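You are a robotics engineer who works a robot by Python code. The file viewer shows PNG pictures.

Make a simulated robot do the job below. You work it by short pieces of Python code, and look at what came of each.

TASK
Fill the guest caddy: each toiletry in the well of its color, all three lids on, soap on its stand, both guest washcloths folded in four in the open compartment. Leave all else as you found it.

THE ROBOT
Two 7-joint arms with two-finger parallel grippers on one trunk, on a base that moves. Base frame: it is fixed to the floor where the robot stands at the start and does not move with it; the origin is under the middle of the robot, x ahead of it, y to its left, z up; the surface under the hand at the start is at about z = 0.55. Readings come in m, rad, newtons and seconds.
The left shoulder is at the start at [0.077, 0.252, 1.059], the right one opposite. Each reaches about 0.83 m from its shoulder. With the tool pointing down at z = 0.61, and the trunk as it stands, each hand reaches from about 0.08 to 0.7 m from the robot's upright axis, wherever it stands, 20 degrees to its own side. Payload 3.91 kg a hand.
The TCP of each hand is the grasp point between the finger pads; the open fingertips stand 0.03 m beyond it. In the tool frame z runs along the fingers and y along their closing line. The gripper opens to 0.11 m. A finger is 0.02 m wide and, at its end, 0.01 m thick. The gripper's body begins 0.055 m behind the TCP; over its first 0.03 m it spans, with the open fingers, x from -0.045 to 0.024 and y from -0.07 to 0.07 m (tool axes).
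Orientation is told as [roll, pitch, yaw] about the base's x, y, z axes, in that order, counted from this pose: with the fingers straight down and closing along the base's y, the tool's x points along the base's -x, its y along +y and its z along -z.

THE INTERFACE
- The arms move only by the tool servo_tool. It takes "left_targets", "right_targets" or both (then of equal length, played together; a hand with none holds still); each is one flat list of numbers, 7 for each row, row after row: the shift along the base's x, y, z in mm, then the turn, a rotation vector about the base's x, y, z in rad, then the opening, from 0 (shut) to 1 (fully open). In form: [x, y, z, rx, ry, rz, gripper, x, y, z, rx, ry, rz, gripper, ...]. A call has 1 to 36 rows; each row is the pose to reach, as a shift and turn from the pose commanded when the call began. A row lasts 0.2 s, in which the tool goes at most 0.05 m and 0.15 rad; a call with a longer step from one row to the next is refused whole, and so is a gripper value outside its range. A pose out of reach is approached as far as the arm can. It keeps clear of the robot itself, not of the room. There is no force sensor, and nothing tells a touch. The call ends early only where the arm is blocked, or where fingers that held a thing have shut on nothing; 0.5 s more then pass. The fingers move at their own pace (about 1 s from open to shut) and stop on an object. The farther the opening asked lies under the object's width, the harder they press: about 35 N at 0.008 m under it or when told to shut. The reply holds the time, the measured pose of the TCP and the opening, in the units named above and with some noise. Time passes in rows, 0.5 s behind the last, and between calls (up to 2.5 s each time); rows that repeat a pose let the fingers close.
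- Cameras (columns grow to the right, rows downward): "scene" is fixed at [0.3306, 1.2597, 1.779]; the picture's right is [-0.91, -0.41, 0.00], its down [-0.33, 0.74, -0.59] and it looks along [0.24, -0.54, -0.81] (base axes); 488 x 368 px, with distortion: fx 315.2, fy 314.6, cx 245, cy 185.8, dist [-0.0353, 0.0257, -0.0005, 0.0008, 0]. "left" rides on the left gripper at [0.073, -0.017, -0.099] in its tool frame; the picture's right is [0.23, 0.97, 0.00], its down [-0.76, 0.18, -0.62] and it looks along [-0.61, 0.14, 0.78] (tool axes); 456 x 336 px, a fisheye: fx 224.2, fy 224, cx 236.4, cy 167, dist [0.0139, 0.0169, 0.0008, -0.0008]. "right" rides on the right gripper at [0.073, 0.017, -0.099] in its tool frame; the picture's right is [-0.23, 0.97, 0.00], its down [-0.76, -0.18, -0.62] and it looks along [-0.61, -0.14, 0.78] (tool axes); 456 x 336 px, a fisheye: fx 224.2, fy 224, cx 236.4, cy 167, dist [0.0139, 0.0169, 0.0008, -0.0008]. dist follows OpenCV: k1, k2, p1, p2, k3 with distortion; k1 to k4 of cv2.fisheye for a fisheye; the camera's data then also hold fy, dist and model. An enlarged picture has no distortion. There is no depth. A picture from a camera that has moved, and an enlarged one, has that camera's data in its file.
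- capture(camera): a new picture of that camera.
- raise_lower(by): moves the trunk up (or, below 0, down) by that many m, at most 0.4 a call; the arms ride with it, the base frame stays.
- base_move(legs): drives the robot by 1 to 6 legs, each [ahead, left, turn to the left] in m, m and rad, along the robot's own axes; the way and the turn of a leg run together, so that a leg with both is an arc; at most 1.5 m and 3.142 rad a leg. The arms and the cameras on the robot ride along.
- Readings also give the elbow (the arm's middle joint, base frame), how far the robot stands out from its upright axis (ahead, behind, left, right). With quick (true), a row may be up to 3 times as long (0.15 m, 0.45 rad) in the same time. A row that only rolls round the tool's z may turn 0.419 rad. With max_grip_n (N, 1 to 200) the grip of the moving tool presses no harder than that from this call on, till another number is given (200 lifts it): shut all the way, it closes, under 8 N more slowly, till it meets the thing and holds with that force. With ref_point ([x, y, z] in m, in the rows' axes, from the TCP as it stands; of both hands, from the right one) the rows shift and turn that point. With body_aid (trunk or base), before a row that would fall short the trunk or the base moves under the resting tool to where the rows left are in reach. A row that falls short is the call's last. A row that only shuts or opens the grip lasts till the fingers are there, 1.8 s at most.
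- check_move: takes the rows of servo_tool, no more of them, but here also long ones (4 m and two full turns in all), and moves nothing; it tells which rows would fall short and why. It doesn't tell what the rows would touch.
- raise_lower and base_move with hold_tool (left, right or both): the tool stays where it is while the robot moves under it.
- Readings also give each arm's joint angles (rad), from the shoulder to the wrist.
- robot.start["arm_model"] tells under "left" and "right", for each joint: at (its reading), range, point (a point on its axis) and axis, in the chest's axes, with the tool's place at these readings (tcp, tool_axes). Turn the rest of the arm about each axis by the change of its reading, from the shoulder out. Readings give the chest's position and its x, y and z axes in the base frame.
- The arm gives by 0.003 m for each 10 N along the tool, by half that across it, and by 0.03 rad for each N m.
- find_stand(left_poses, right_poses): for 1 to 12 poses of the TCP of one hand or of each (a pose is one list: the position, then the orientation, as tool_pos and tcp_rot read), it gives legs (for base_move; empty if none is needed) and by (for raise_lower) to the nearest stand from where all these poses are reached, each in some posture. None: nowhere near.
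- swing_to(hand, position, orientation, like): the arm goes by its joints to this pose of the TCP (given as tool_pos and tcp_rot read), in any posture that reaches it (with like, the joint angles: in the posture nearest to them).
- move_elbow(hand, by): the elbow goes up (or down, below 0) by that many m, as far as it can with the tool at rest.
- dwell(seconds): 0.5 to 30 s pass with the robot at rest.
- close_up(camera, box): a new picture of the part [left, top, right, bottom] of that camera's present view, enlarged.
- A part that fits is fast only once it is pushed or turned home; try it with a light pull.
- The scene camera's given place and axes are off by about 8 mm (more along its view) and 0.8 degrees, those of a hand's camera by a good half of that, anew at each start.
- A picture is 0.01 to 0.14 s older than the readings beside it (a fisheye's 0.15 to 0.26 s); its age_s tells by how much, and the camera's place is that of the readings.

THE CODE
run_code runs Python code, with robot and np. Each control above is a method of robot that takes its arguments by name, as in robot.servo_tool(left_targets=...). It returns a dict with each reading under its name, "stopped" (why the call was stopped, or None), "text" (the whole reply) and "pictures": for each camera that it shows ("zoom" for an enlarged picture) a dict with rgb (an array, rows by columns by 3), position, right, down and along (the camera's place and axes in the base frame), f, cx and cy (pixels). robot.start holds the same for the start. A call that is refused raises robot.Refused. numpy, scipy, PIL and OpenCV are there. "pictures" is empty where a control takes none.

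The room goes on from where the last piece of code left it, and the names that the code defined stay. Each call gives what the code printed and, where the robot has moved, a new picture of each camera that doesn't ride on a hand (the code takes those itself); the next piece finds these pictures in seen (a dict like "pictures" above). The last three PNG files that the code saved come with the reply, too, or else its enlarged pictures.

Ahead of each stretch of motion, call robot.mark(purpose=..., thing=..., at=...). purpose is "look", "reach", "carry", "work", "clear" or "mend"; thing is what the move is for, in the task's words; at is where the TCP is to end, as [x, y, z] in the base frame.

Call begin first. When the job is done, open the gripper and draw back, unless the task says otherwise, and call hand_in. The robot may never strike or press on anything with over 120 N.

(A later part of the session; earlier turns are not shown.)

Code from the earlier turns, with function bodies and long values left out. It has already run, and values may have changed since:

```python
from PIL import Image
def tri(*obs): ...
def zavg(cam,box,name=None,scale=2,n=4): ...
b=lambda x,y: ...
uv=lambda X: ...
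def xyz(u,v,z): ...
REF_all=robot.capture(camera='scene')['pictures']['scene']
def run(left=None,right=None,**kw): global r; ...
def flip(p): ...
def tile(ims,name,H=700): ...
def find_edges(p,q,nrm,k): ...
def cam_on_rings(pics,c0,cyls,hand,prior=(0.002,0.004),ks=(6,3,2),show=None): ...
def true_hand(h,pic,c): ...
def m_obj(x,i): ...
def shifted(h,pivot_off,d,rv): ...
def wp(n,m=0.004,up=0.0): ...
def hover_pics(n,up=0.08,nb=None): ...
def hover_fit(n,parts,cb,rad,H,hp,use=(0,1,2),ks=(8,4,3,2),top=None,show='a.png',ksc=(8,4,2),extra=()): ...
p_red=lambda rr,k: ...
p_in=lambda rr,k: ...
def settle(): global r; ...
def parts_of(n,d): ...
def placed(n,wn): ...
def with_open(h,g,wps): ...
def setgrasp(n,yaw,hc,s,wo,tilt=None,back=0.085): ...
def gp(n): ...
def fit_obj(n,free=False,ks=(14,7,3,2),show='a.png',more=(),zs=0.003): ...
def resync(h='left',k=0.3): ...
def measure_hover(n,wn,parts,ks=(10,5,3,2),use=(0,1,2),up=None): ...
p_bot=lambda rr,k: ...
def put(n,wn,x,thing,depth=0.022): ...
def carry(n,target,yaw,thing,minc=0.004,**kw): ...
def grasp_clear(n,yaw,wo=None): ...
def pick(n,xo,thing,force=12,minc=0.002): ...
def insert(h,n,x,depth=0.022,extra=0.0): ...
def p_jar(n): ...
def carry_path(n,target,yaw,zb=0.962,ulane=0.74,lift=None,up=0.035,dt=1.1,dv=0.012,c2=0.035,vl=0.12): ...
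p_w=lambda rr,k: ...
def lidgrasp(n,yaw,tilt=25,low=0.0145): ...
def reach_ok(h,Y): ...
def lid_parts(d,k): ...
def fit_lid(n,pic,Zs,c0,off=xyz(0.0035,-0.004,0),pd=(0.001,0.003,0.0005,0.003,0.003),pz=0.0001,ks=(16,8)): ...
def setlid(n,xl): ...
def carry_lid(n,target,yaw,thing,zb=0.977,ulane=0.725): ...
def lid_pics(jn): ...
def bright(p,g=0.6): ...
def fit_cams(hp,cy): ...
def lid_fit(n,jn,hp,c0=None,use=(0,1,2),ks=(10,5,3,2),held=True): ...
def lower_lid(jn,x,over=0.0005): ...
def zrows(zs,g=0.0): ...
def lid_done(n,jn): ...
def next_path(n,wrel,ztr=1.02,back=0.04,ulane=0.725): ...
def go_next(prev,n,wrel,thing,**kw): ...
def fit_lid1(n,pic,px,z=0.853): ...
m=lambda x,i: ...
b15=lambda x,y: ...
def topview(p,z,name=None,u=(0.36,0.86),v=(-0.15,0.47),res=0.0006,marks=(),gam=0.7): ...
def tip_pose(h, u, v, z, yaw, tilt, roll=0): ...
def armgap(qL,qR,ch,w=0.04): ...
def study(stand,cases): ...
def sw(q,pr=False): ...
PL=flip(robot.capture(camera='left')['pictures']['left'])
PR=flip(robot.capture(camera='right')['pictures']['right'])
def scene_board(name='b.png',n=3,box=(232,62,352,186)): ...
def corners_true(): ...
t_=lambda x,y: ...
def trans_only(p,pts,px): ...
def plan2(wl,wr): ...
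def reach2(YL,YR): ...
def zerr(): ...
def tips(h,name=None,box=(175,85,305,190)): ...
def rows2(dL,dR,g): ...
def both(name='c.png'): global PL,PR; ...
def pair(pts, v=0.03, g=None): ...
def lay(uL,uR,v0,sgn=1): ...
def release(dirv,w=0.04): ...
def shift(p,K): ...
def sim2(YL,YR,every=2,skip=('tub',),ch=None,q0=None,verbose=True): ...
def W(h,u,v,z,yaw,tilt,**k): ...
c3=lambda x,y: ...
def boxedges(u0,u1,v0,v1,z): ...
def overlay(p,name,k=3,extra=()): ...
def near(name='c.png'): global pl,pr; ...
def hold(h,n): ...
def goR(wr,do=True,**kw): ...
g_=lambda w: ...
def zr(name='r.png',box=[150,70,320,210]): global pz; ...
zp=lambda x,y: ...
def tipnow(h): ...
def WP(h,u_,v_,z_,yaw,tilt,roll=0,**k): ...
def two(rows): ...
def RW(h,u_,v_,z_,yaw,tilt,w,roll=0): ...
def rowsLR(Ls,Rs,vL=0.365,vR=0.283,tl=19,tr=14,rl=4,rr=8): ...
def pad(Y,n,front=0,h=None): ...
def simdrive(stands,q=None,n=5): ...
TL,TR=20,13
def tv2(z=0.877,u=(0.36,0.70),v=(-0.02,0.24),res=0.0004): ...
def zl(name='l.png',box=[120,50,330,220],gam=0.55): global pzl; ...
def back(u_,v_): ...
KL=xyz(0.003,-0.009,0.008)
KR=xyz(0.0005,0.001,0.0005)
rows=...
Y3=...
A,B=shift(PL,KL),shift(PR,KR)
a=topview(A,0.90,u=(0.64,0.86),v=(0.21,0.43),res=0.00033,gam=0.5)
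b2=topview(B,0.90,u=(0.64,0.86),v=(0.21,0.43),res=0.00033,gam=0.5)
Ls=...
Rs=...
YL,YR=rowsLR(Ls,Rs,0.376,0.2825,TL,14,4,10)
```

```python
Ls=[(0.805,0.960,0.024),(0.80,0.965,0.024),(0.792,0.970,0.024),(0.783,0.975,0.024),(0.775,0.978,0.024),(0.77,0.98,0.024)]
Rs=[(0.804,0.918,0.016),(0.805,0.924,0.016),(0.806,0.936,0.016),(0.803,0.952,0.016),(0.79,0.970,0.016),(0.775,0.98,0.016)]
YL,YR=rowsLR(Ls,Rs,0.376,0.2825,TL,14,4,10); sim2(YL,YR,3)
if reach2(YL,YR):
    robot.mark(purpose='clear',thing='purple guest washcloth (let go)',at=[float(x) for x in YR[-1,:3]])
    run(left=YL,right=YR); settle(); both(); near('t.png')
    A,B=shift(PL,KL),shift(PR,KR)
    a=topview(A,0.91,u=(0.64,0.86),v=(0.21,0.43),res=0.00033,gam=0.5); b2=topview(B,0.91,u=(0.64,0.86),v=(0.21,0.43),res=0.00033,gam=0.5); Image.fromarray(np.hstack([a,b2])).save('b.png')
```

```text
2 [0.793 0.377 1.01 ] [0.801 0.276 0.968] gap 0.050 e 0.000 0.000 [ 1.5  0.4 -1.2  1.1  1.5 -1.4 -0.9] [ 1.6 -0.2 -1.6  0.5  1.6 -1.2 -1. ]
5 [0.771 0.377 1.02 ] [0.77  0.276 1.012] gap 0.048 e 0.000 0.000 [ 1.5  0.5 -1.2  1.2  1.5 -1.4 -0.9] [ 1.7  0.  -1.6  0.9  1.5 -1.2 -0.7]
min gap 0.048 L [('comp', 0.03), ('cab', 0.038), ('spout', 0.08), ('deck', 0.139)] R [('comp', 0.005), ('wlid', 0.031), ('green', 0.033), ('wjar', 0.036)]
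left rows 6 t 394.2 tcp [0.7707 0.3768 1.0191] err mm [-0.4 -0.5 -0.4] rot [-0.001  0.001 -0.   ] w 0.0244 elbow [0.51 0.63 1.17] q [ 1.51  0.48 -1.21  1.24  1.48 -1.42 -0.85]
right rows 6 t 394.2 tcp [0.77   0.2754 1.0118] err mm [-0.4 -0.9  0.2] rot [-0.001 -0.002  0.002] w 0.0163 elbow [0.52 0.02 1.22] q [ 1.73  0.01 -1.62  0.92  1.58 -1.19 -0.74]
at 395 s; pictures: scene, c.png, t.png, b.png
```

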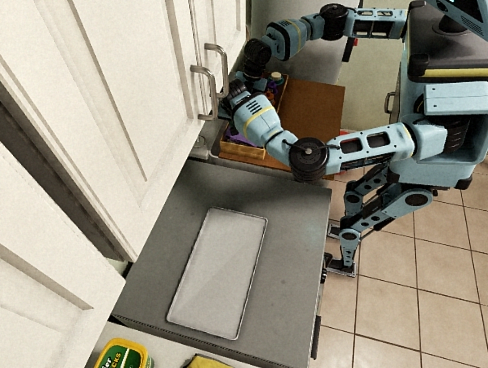

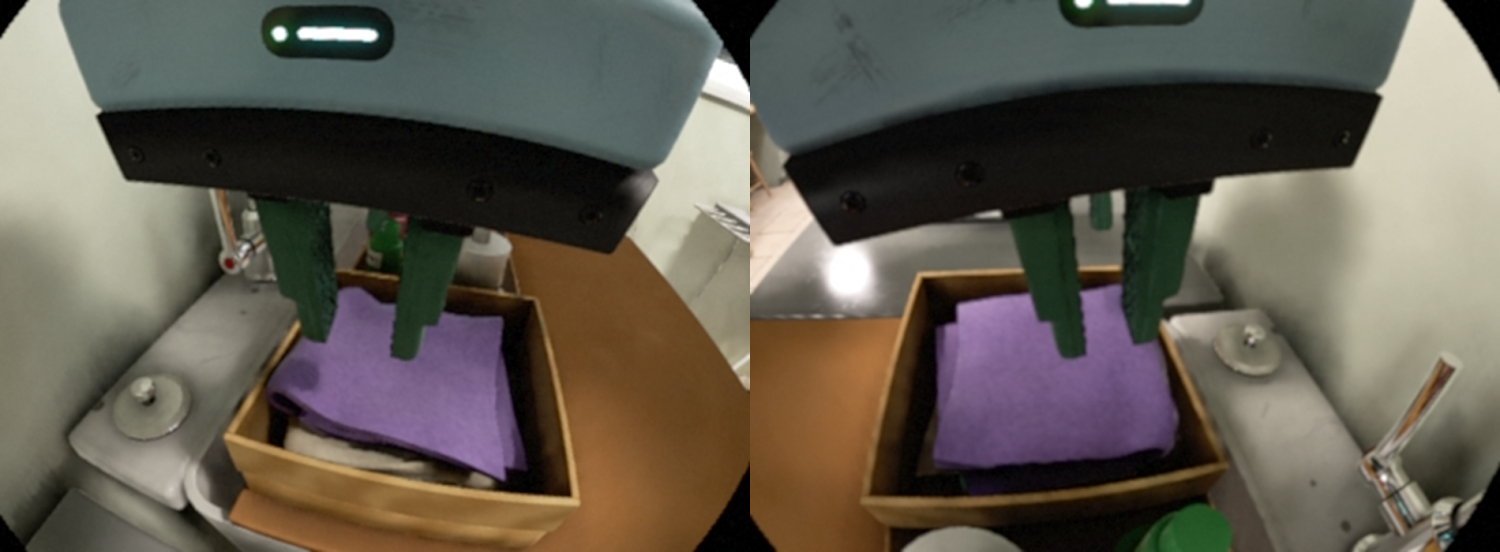

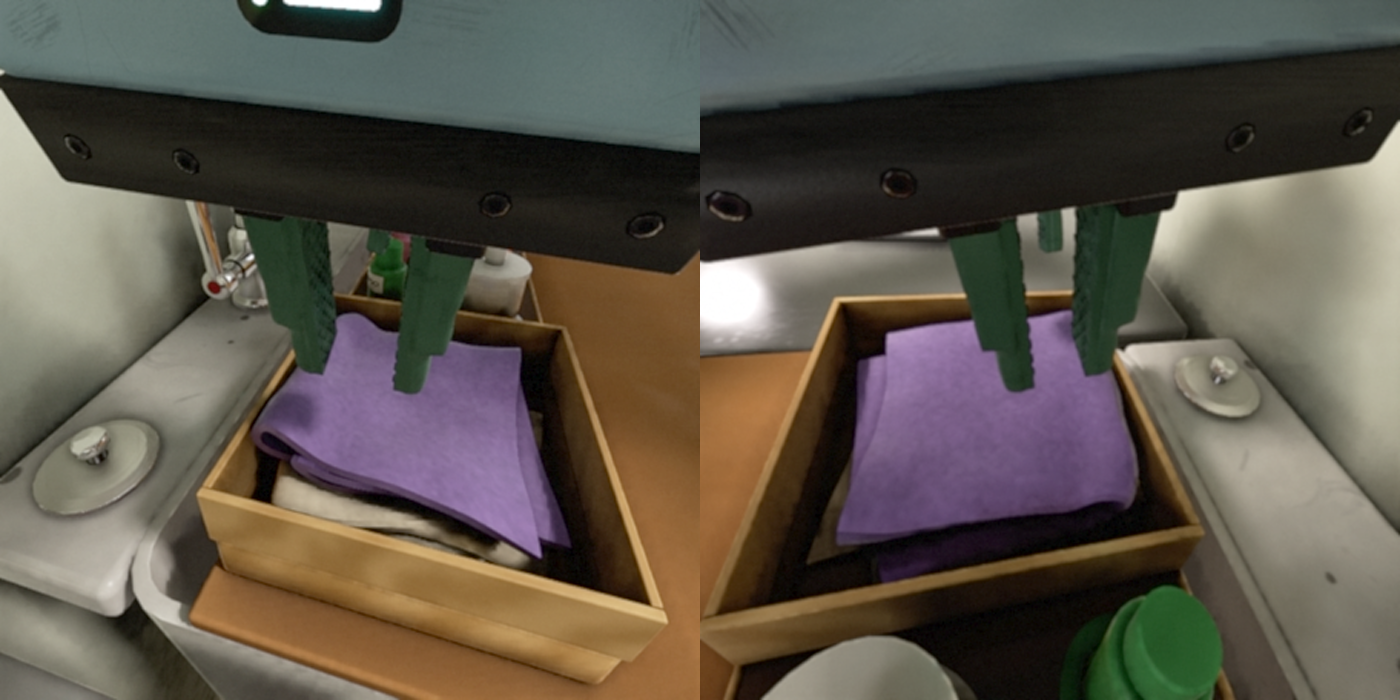

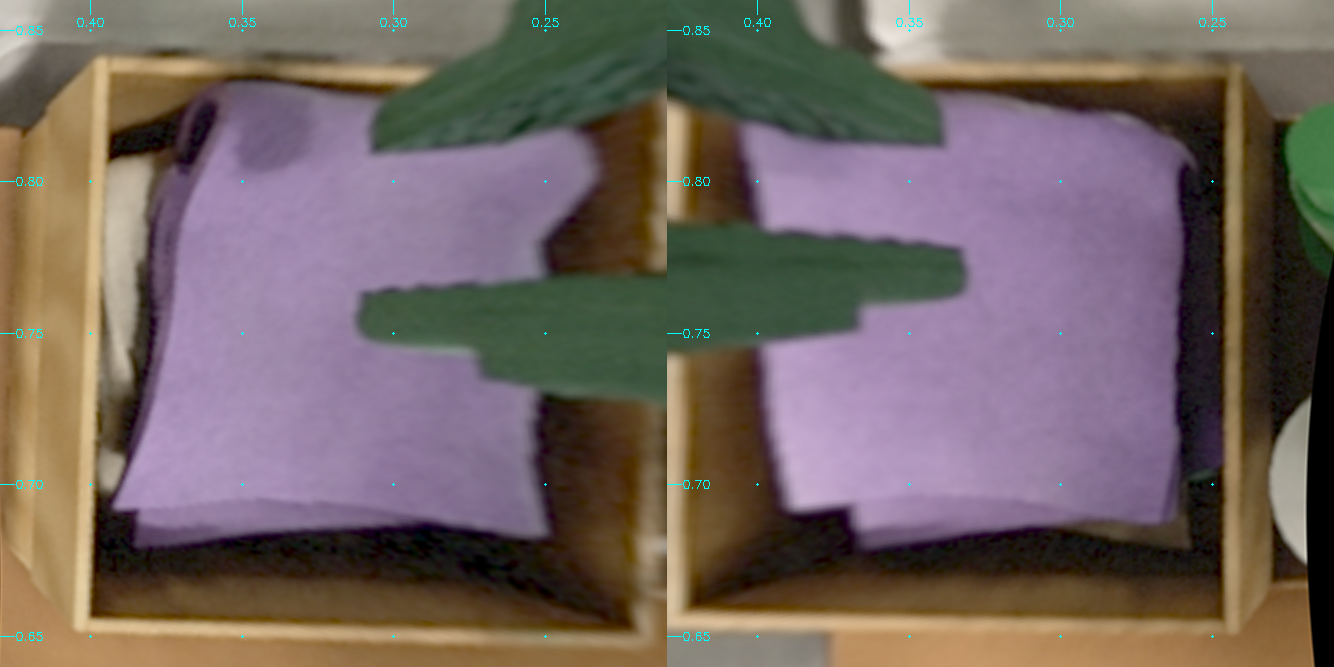

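```python
rows=[((0.70,0.385,0.995,TL,3),(0.70,0.285,0.995,14,6),dict(v=0.035,c=0.05,g=0.6)),((0.53,0.44,1.03,15,0),(0.53,0.30,1.03,12,0),dict(v=0.035,g=1.0))]
YL,YR=two(rows); sim2(YL,YR,3)
if reach2(YL,YR):
    robot.mark(purpose='clear',thing='guest caddy (draw back)',at=[float(x) for x in YL[-1,:3]])
    run(left=YL,right=YR); settle(); both(); PS=scene_board('b.png',n=4)
```

```text
2 [0.713 0.386 1.032] [0.713 0.278 1.024] gap 0.054 e 0.000 0.000 [ 1.5  0.6 -1.2  1.5  1.5 -1.4 -0.7] [ 1.8  0.1 -1.6  1.2  1.6 -1.2 -0.5]
5 [0.62  0.412 1.051] [0.619 0.286 1.043] gap 0.069 e 0.000 0.000 [ 1.5  0.8 -1.2  1.9  1.5 -1.5 -0.5] [ 1.8  0.2 -1.6  1.6  1.6 -1.3 -0.2]
8 [0.54  0.437 1.068] [0.537 0.294 1.061] gap 0.082 e 0.000 0.000 [ 1.5  1.  -1.1  2.2  1.6 -1.5 -0.3] [ 1.9  0.2 -1.6  1.9  1.6 -1.3  0. ]
9 [0.533 0.439 1.07 ] [0.531 0.295 1.062] gap 0.083 e 0.000 0.000 [ 1.5  1.  -1.1  2.3  1.6 -1.5 -0.3] [ 1.9  0.2 -1.6  1.9  1.6 -1.3  0. ]
min gap 0.049 L [('cab', 0.041), ('comp', 0.053), ('spout', 0.103), ('green', 0.146)] R [('comp', 0.05), ('wlid', 0.06), ('green', 0.06), ('wjar', 0.063)]
left rows 10 t 397.1 tcp [0.5329 0.4386 1.0697] err mm [-0.1 -0.2  0.1] rot [ 0.004 -0.     0.002] w 0.1083 elbow [0.42 0.77 1.19] q [ 1.48  1.   -1.17  2.27  1.61 -1.54 -0.28]
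right rows 10 t 397.1 tcp [0.5307 0.2942 1.0618] err mm [ 0.2 -0.5 -0.1] rot [-0.001 -0.003 -0.   ] w 0.1088 elbow [ 0.51 -0.05  1.26] q [ 1.86  0.22 -1.62  1.88  1.62 -1.31  0.04]
at 398 s; pictures: scene, c.png, b.png
```

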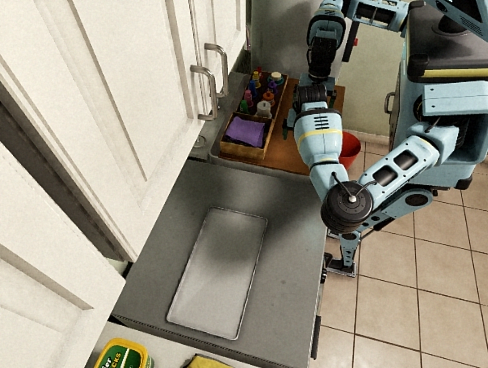

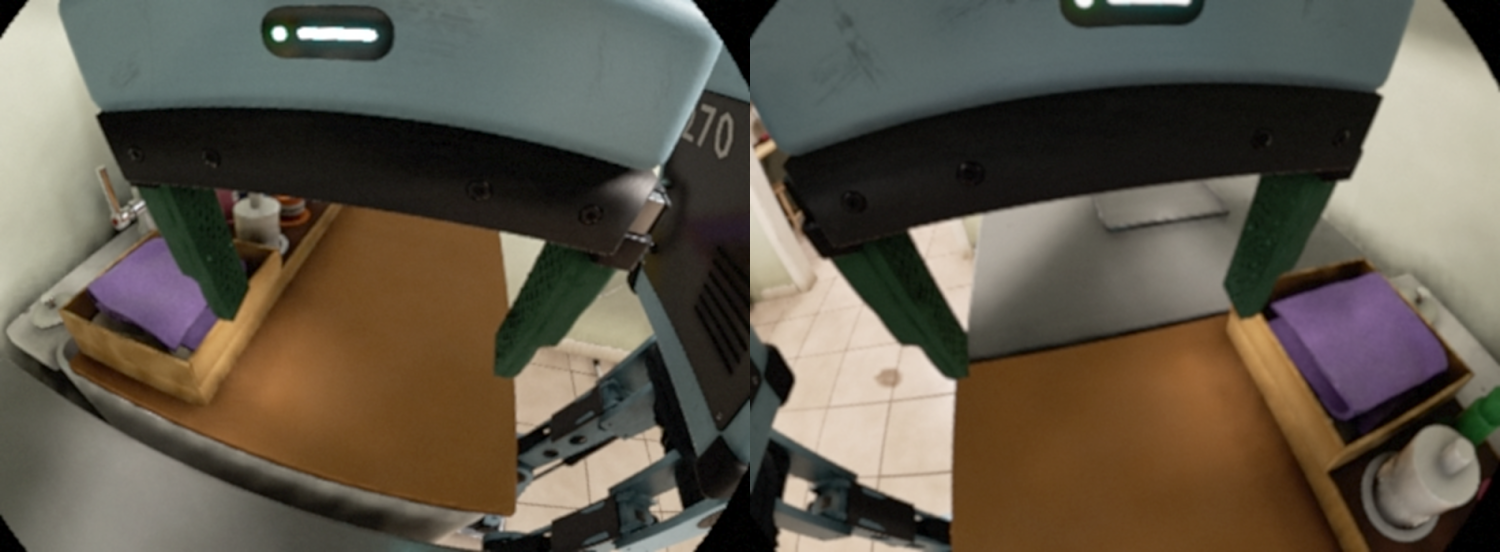

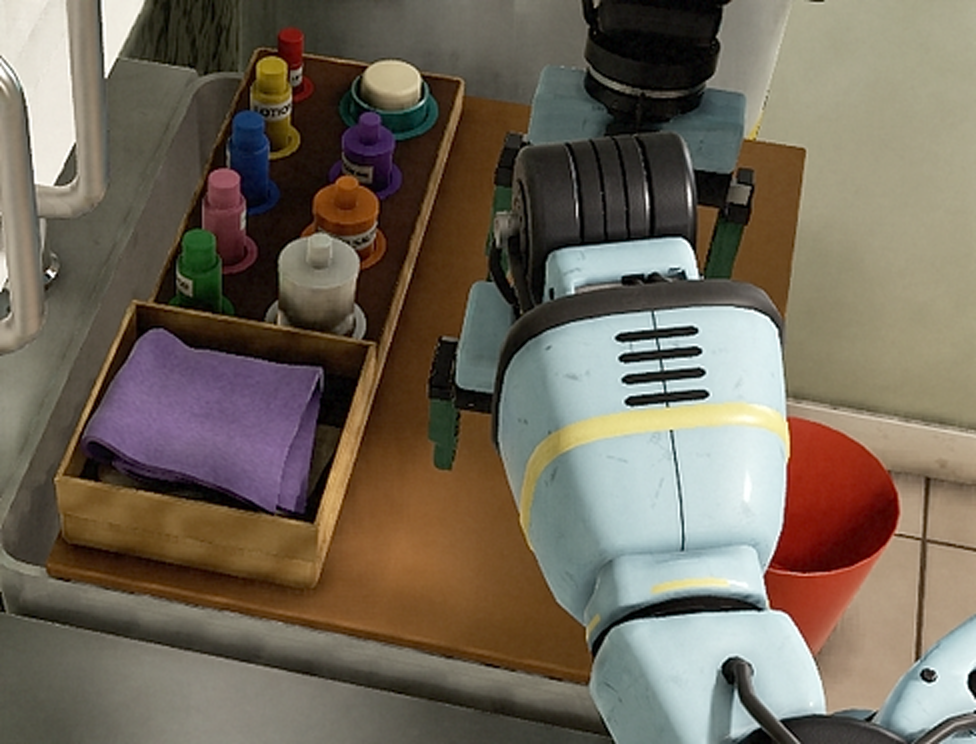

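```python
A,B=shift(PL,KL),shift(PR,KR)
for nm,ps,pr_,pl_ in (('far left loop',(88,436),(622,273),(91,285)),('far right',(152,331),(696,350),(158,238)),('near right',(322,368),(598,414),None),('near left',(278,510),(522,303),(170,348))):
    obs=[(PS,b(*ps)),(B,t_(*pr_))]+([(A,t_(*pl_))] if pl_ else []); X,e=tri(*obs); print(nm,uv(X).round(3),e)
now=zavg('scene',[0,0,488,368],n=2) if False else robot.capture(camera='scene')['pictures']['scene']
ref=REF_all['rgb'] if isinstance(REF_all,dict) else REF_all
print(ref.shape,now['rgb'].shape)
tile([ref,now['rgb']],'t.png')
p1=zavg('scene',[236,62,296,122],n=4); p2=flip(zavg('right',[0,30,150,200],n=3))
tile([bright(p1,0.7),bright(p2,0.65)],'c.png')
```

```text
far left loop [0.816 0.375 0.936] [0.0061, 0.0048, 0.0062]
far right [0.808 0.269 0.934] [0.0018, 0.0049, 0.006]
near right [0.693 0.266 0.922] [0.0019, 0.0019]
near left [0.696 0.392 0.916] [0.0022, 0.0012, 0.0024]
(368, 488, 3) (368, 488, 3)
at 398 s; pictures: t.png, c.png
```

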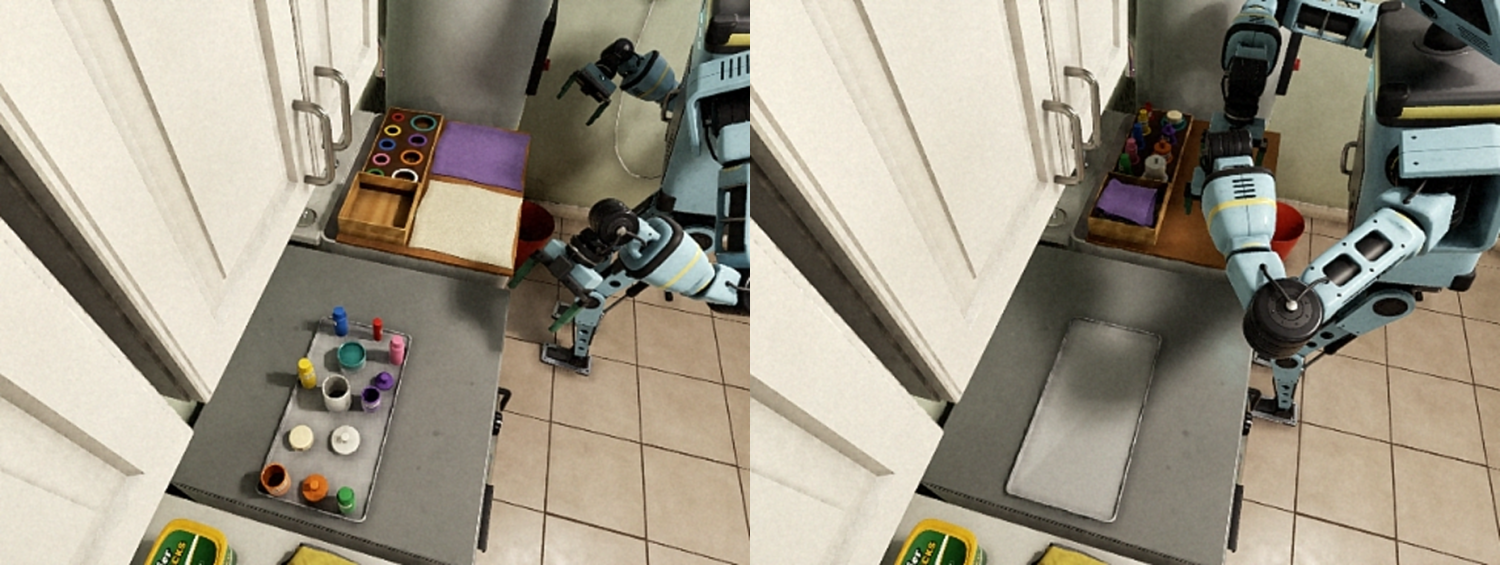

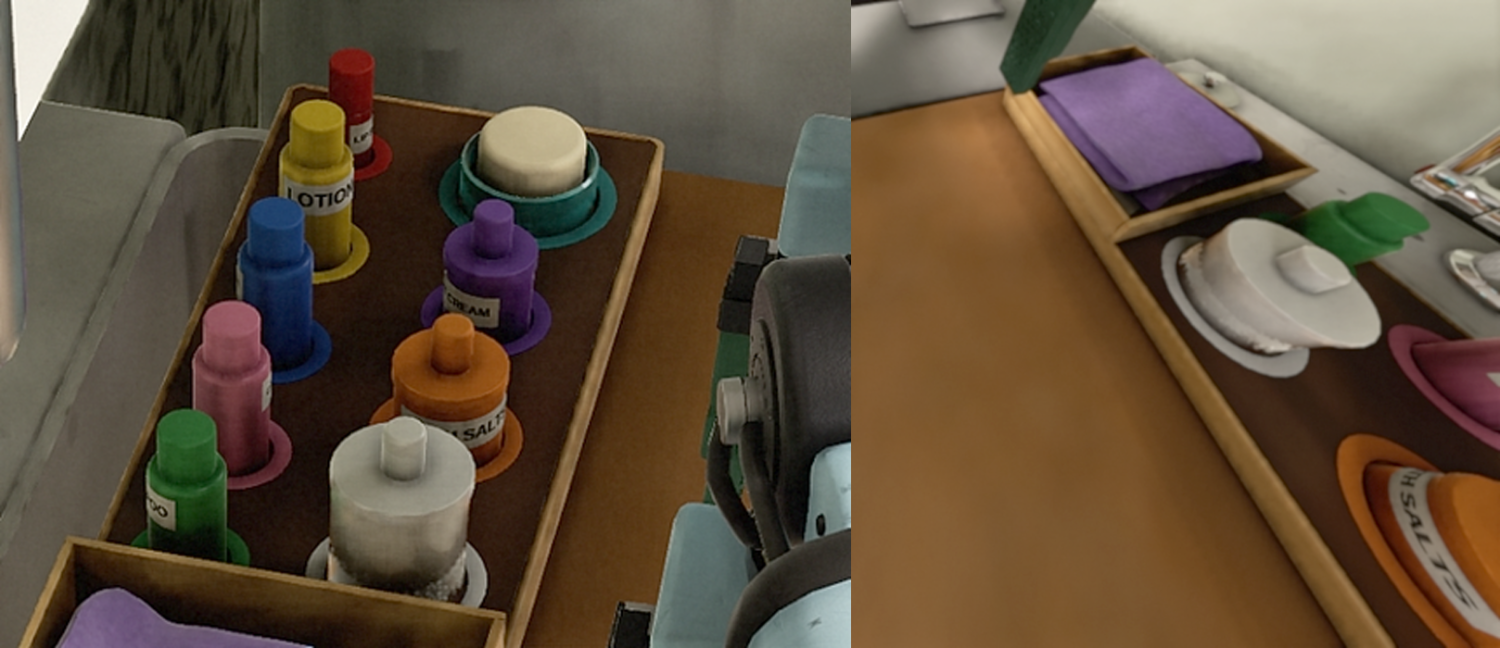

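Request:
hand_in()

```text
Handed in.
```

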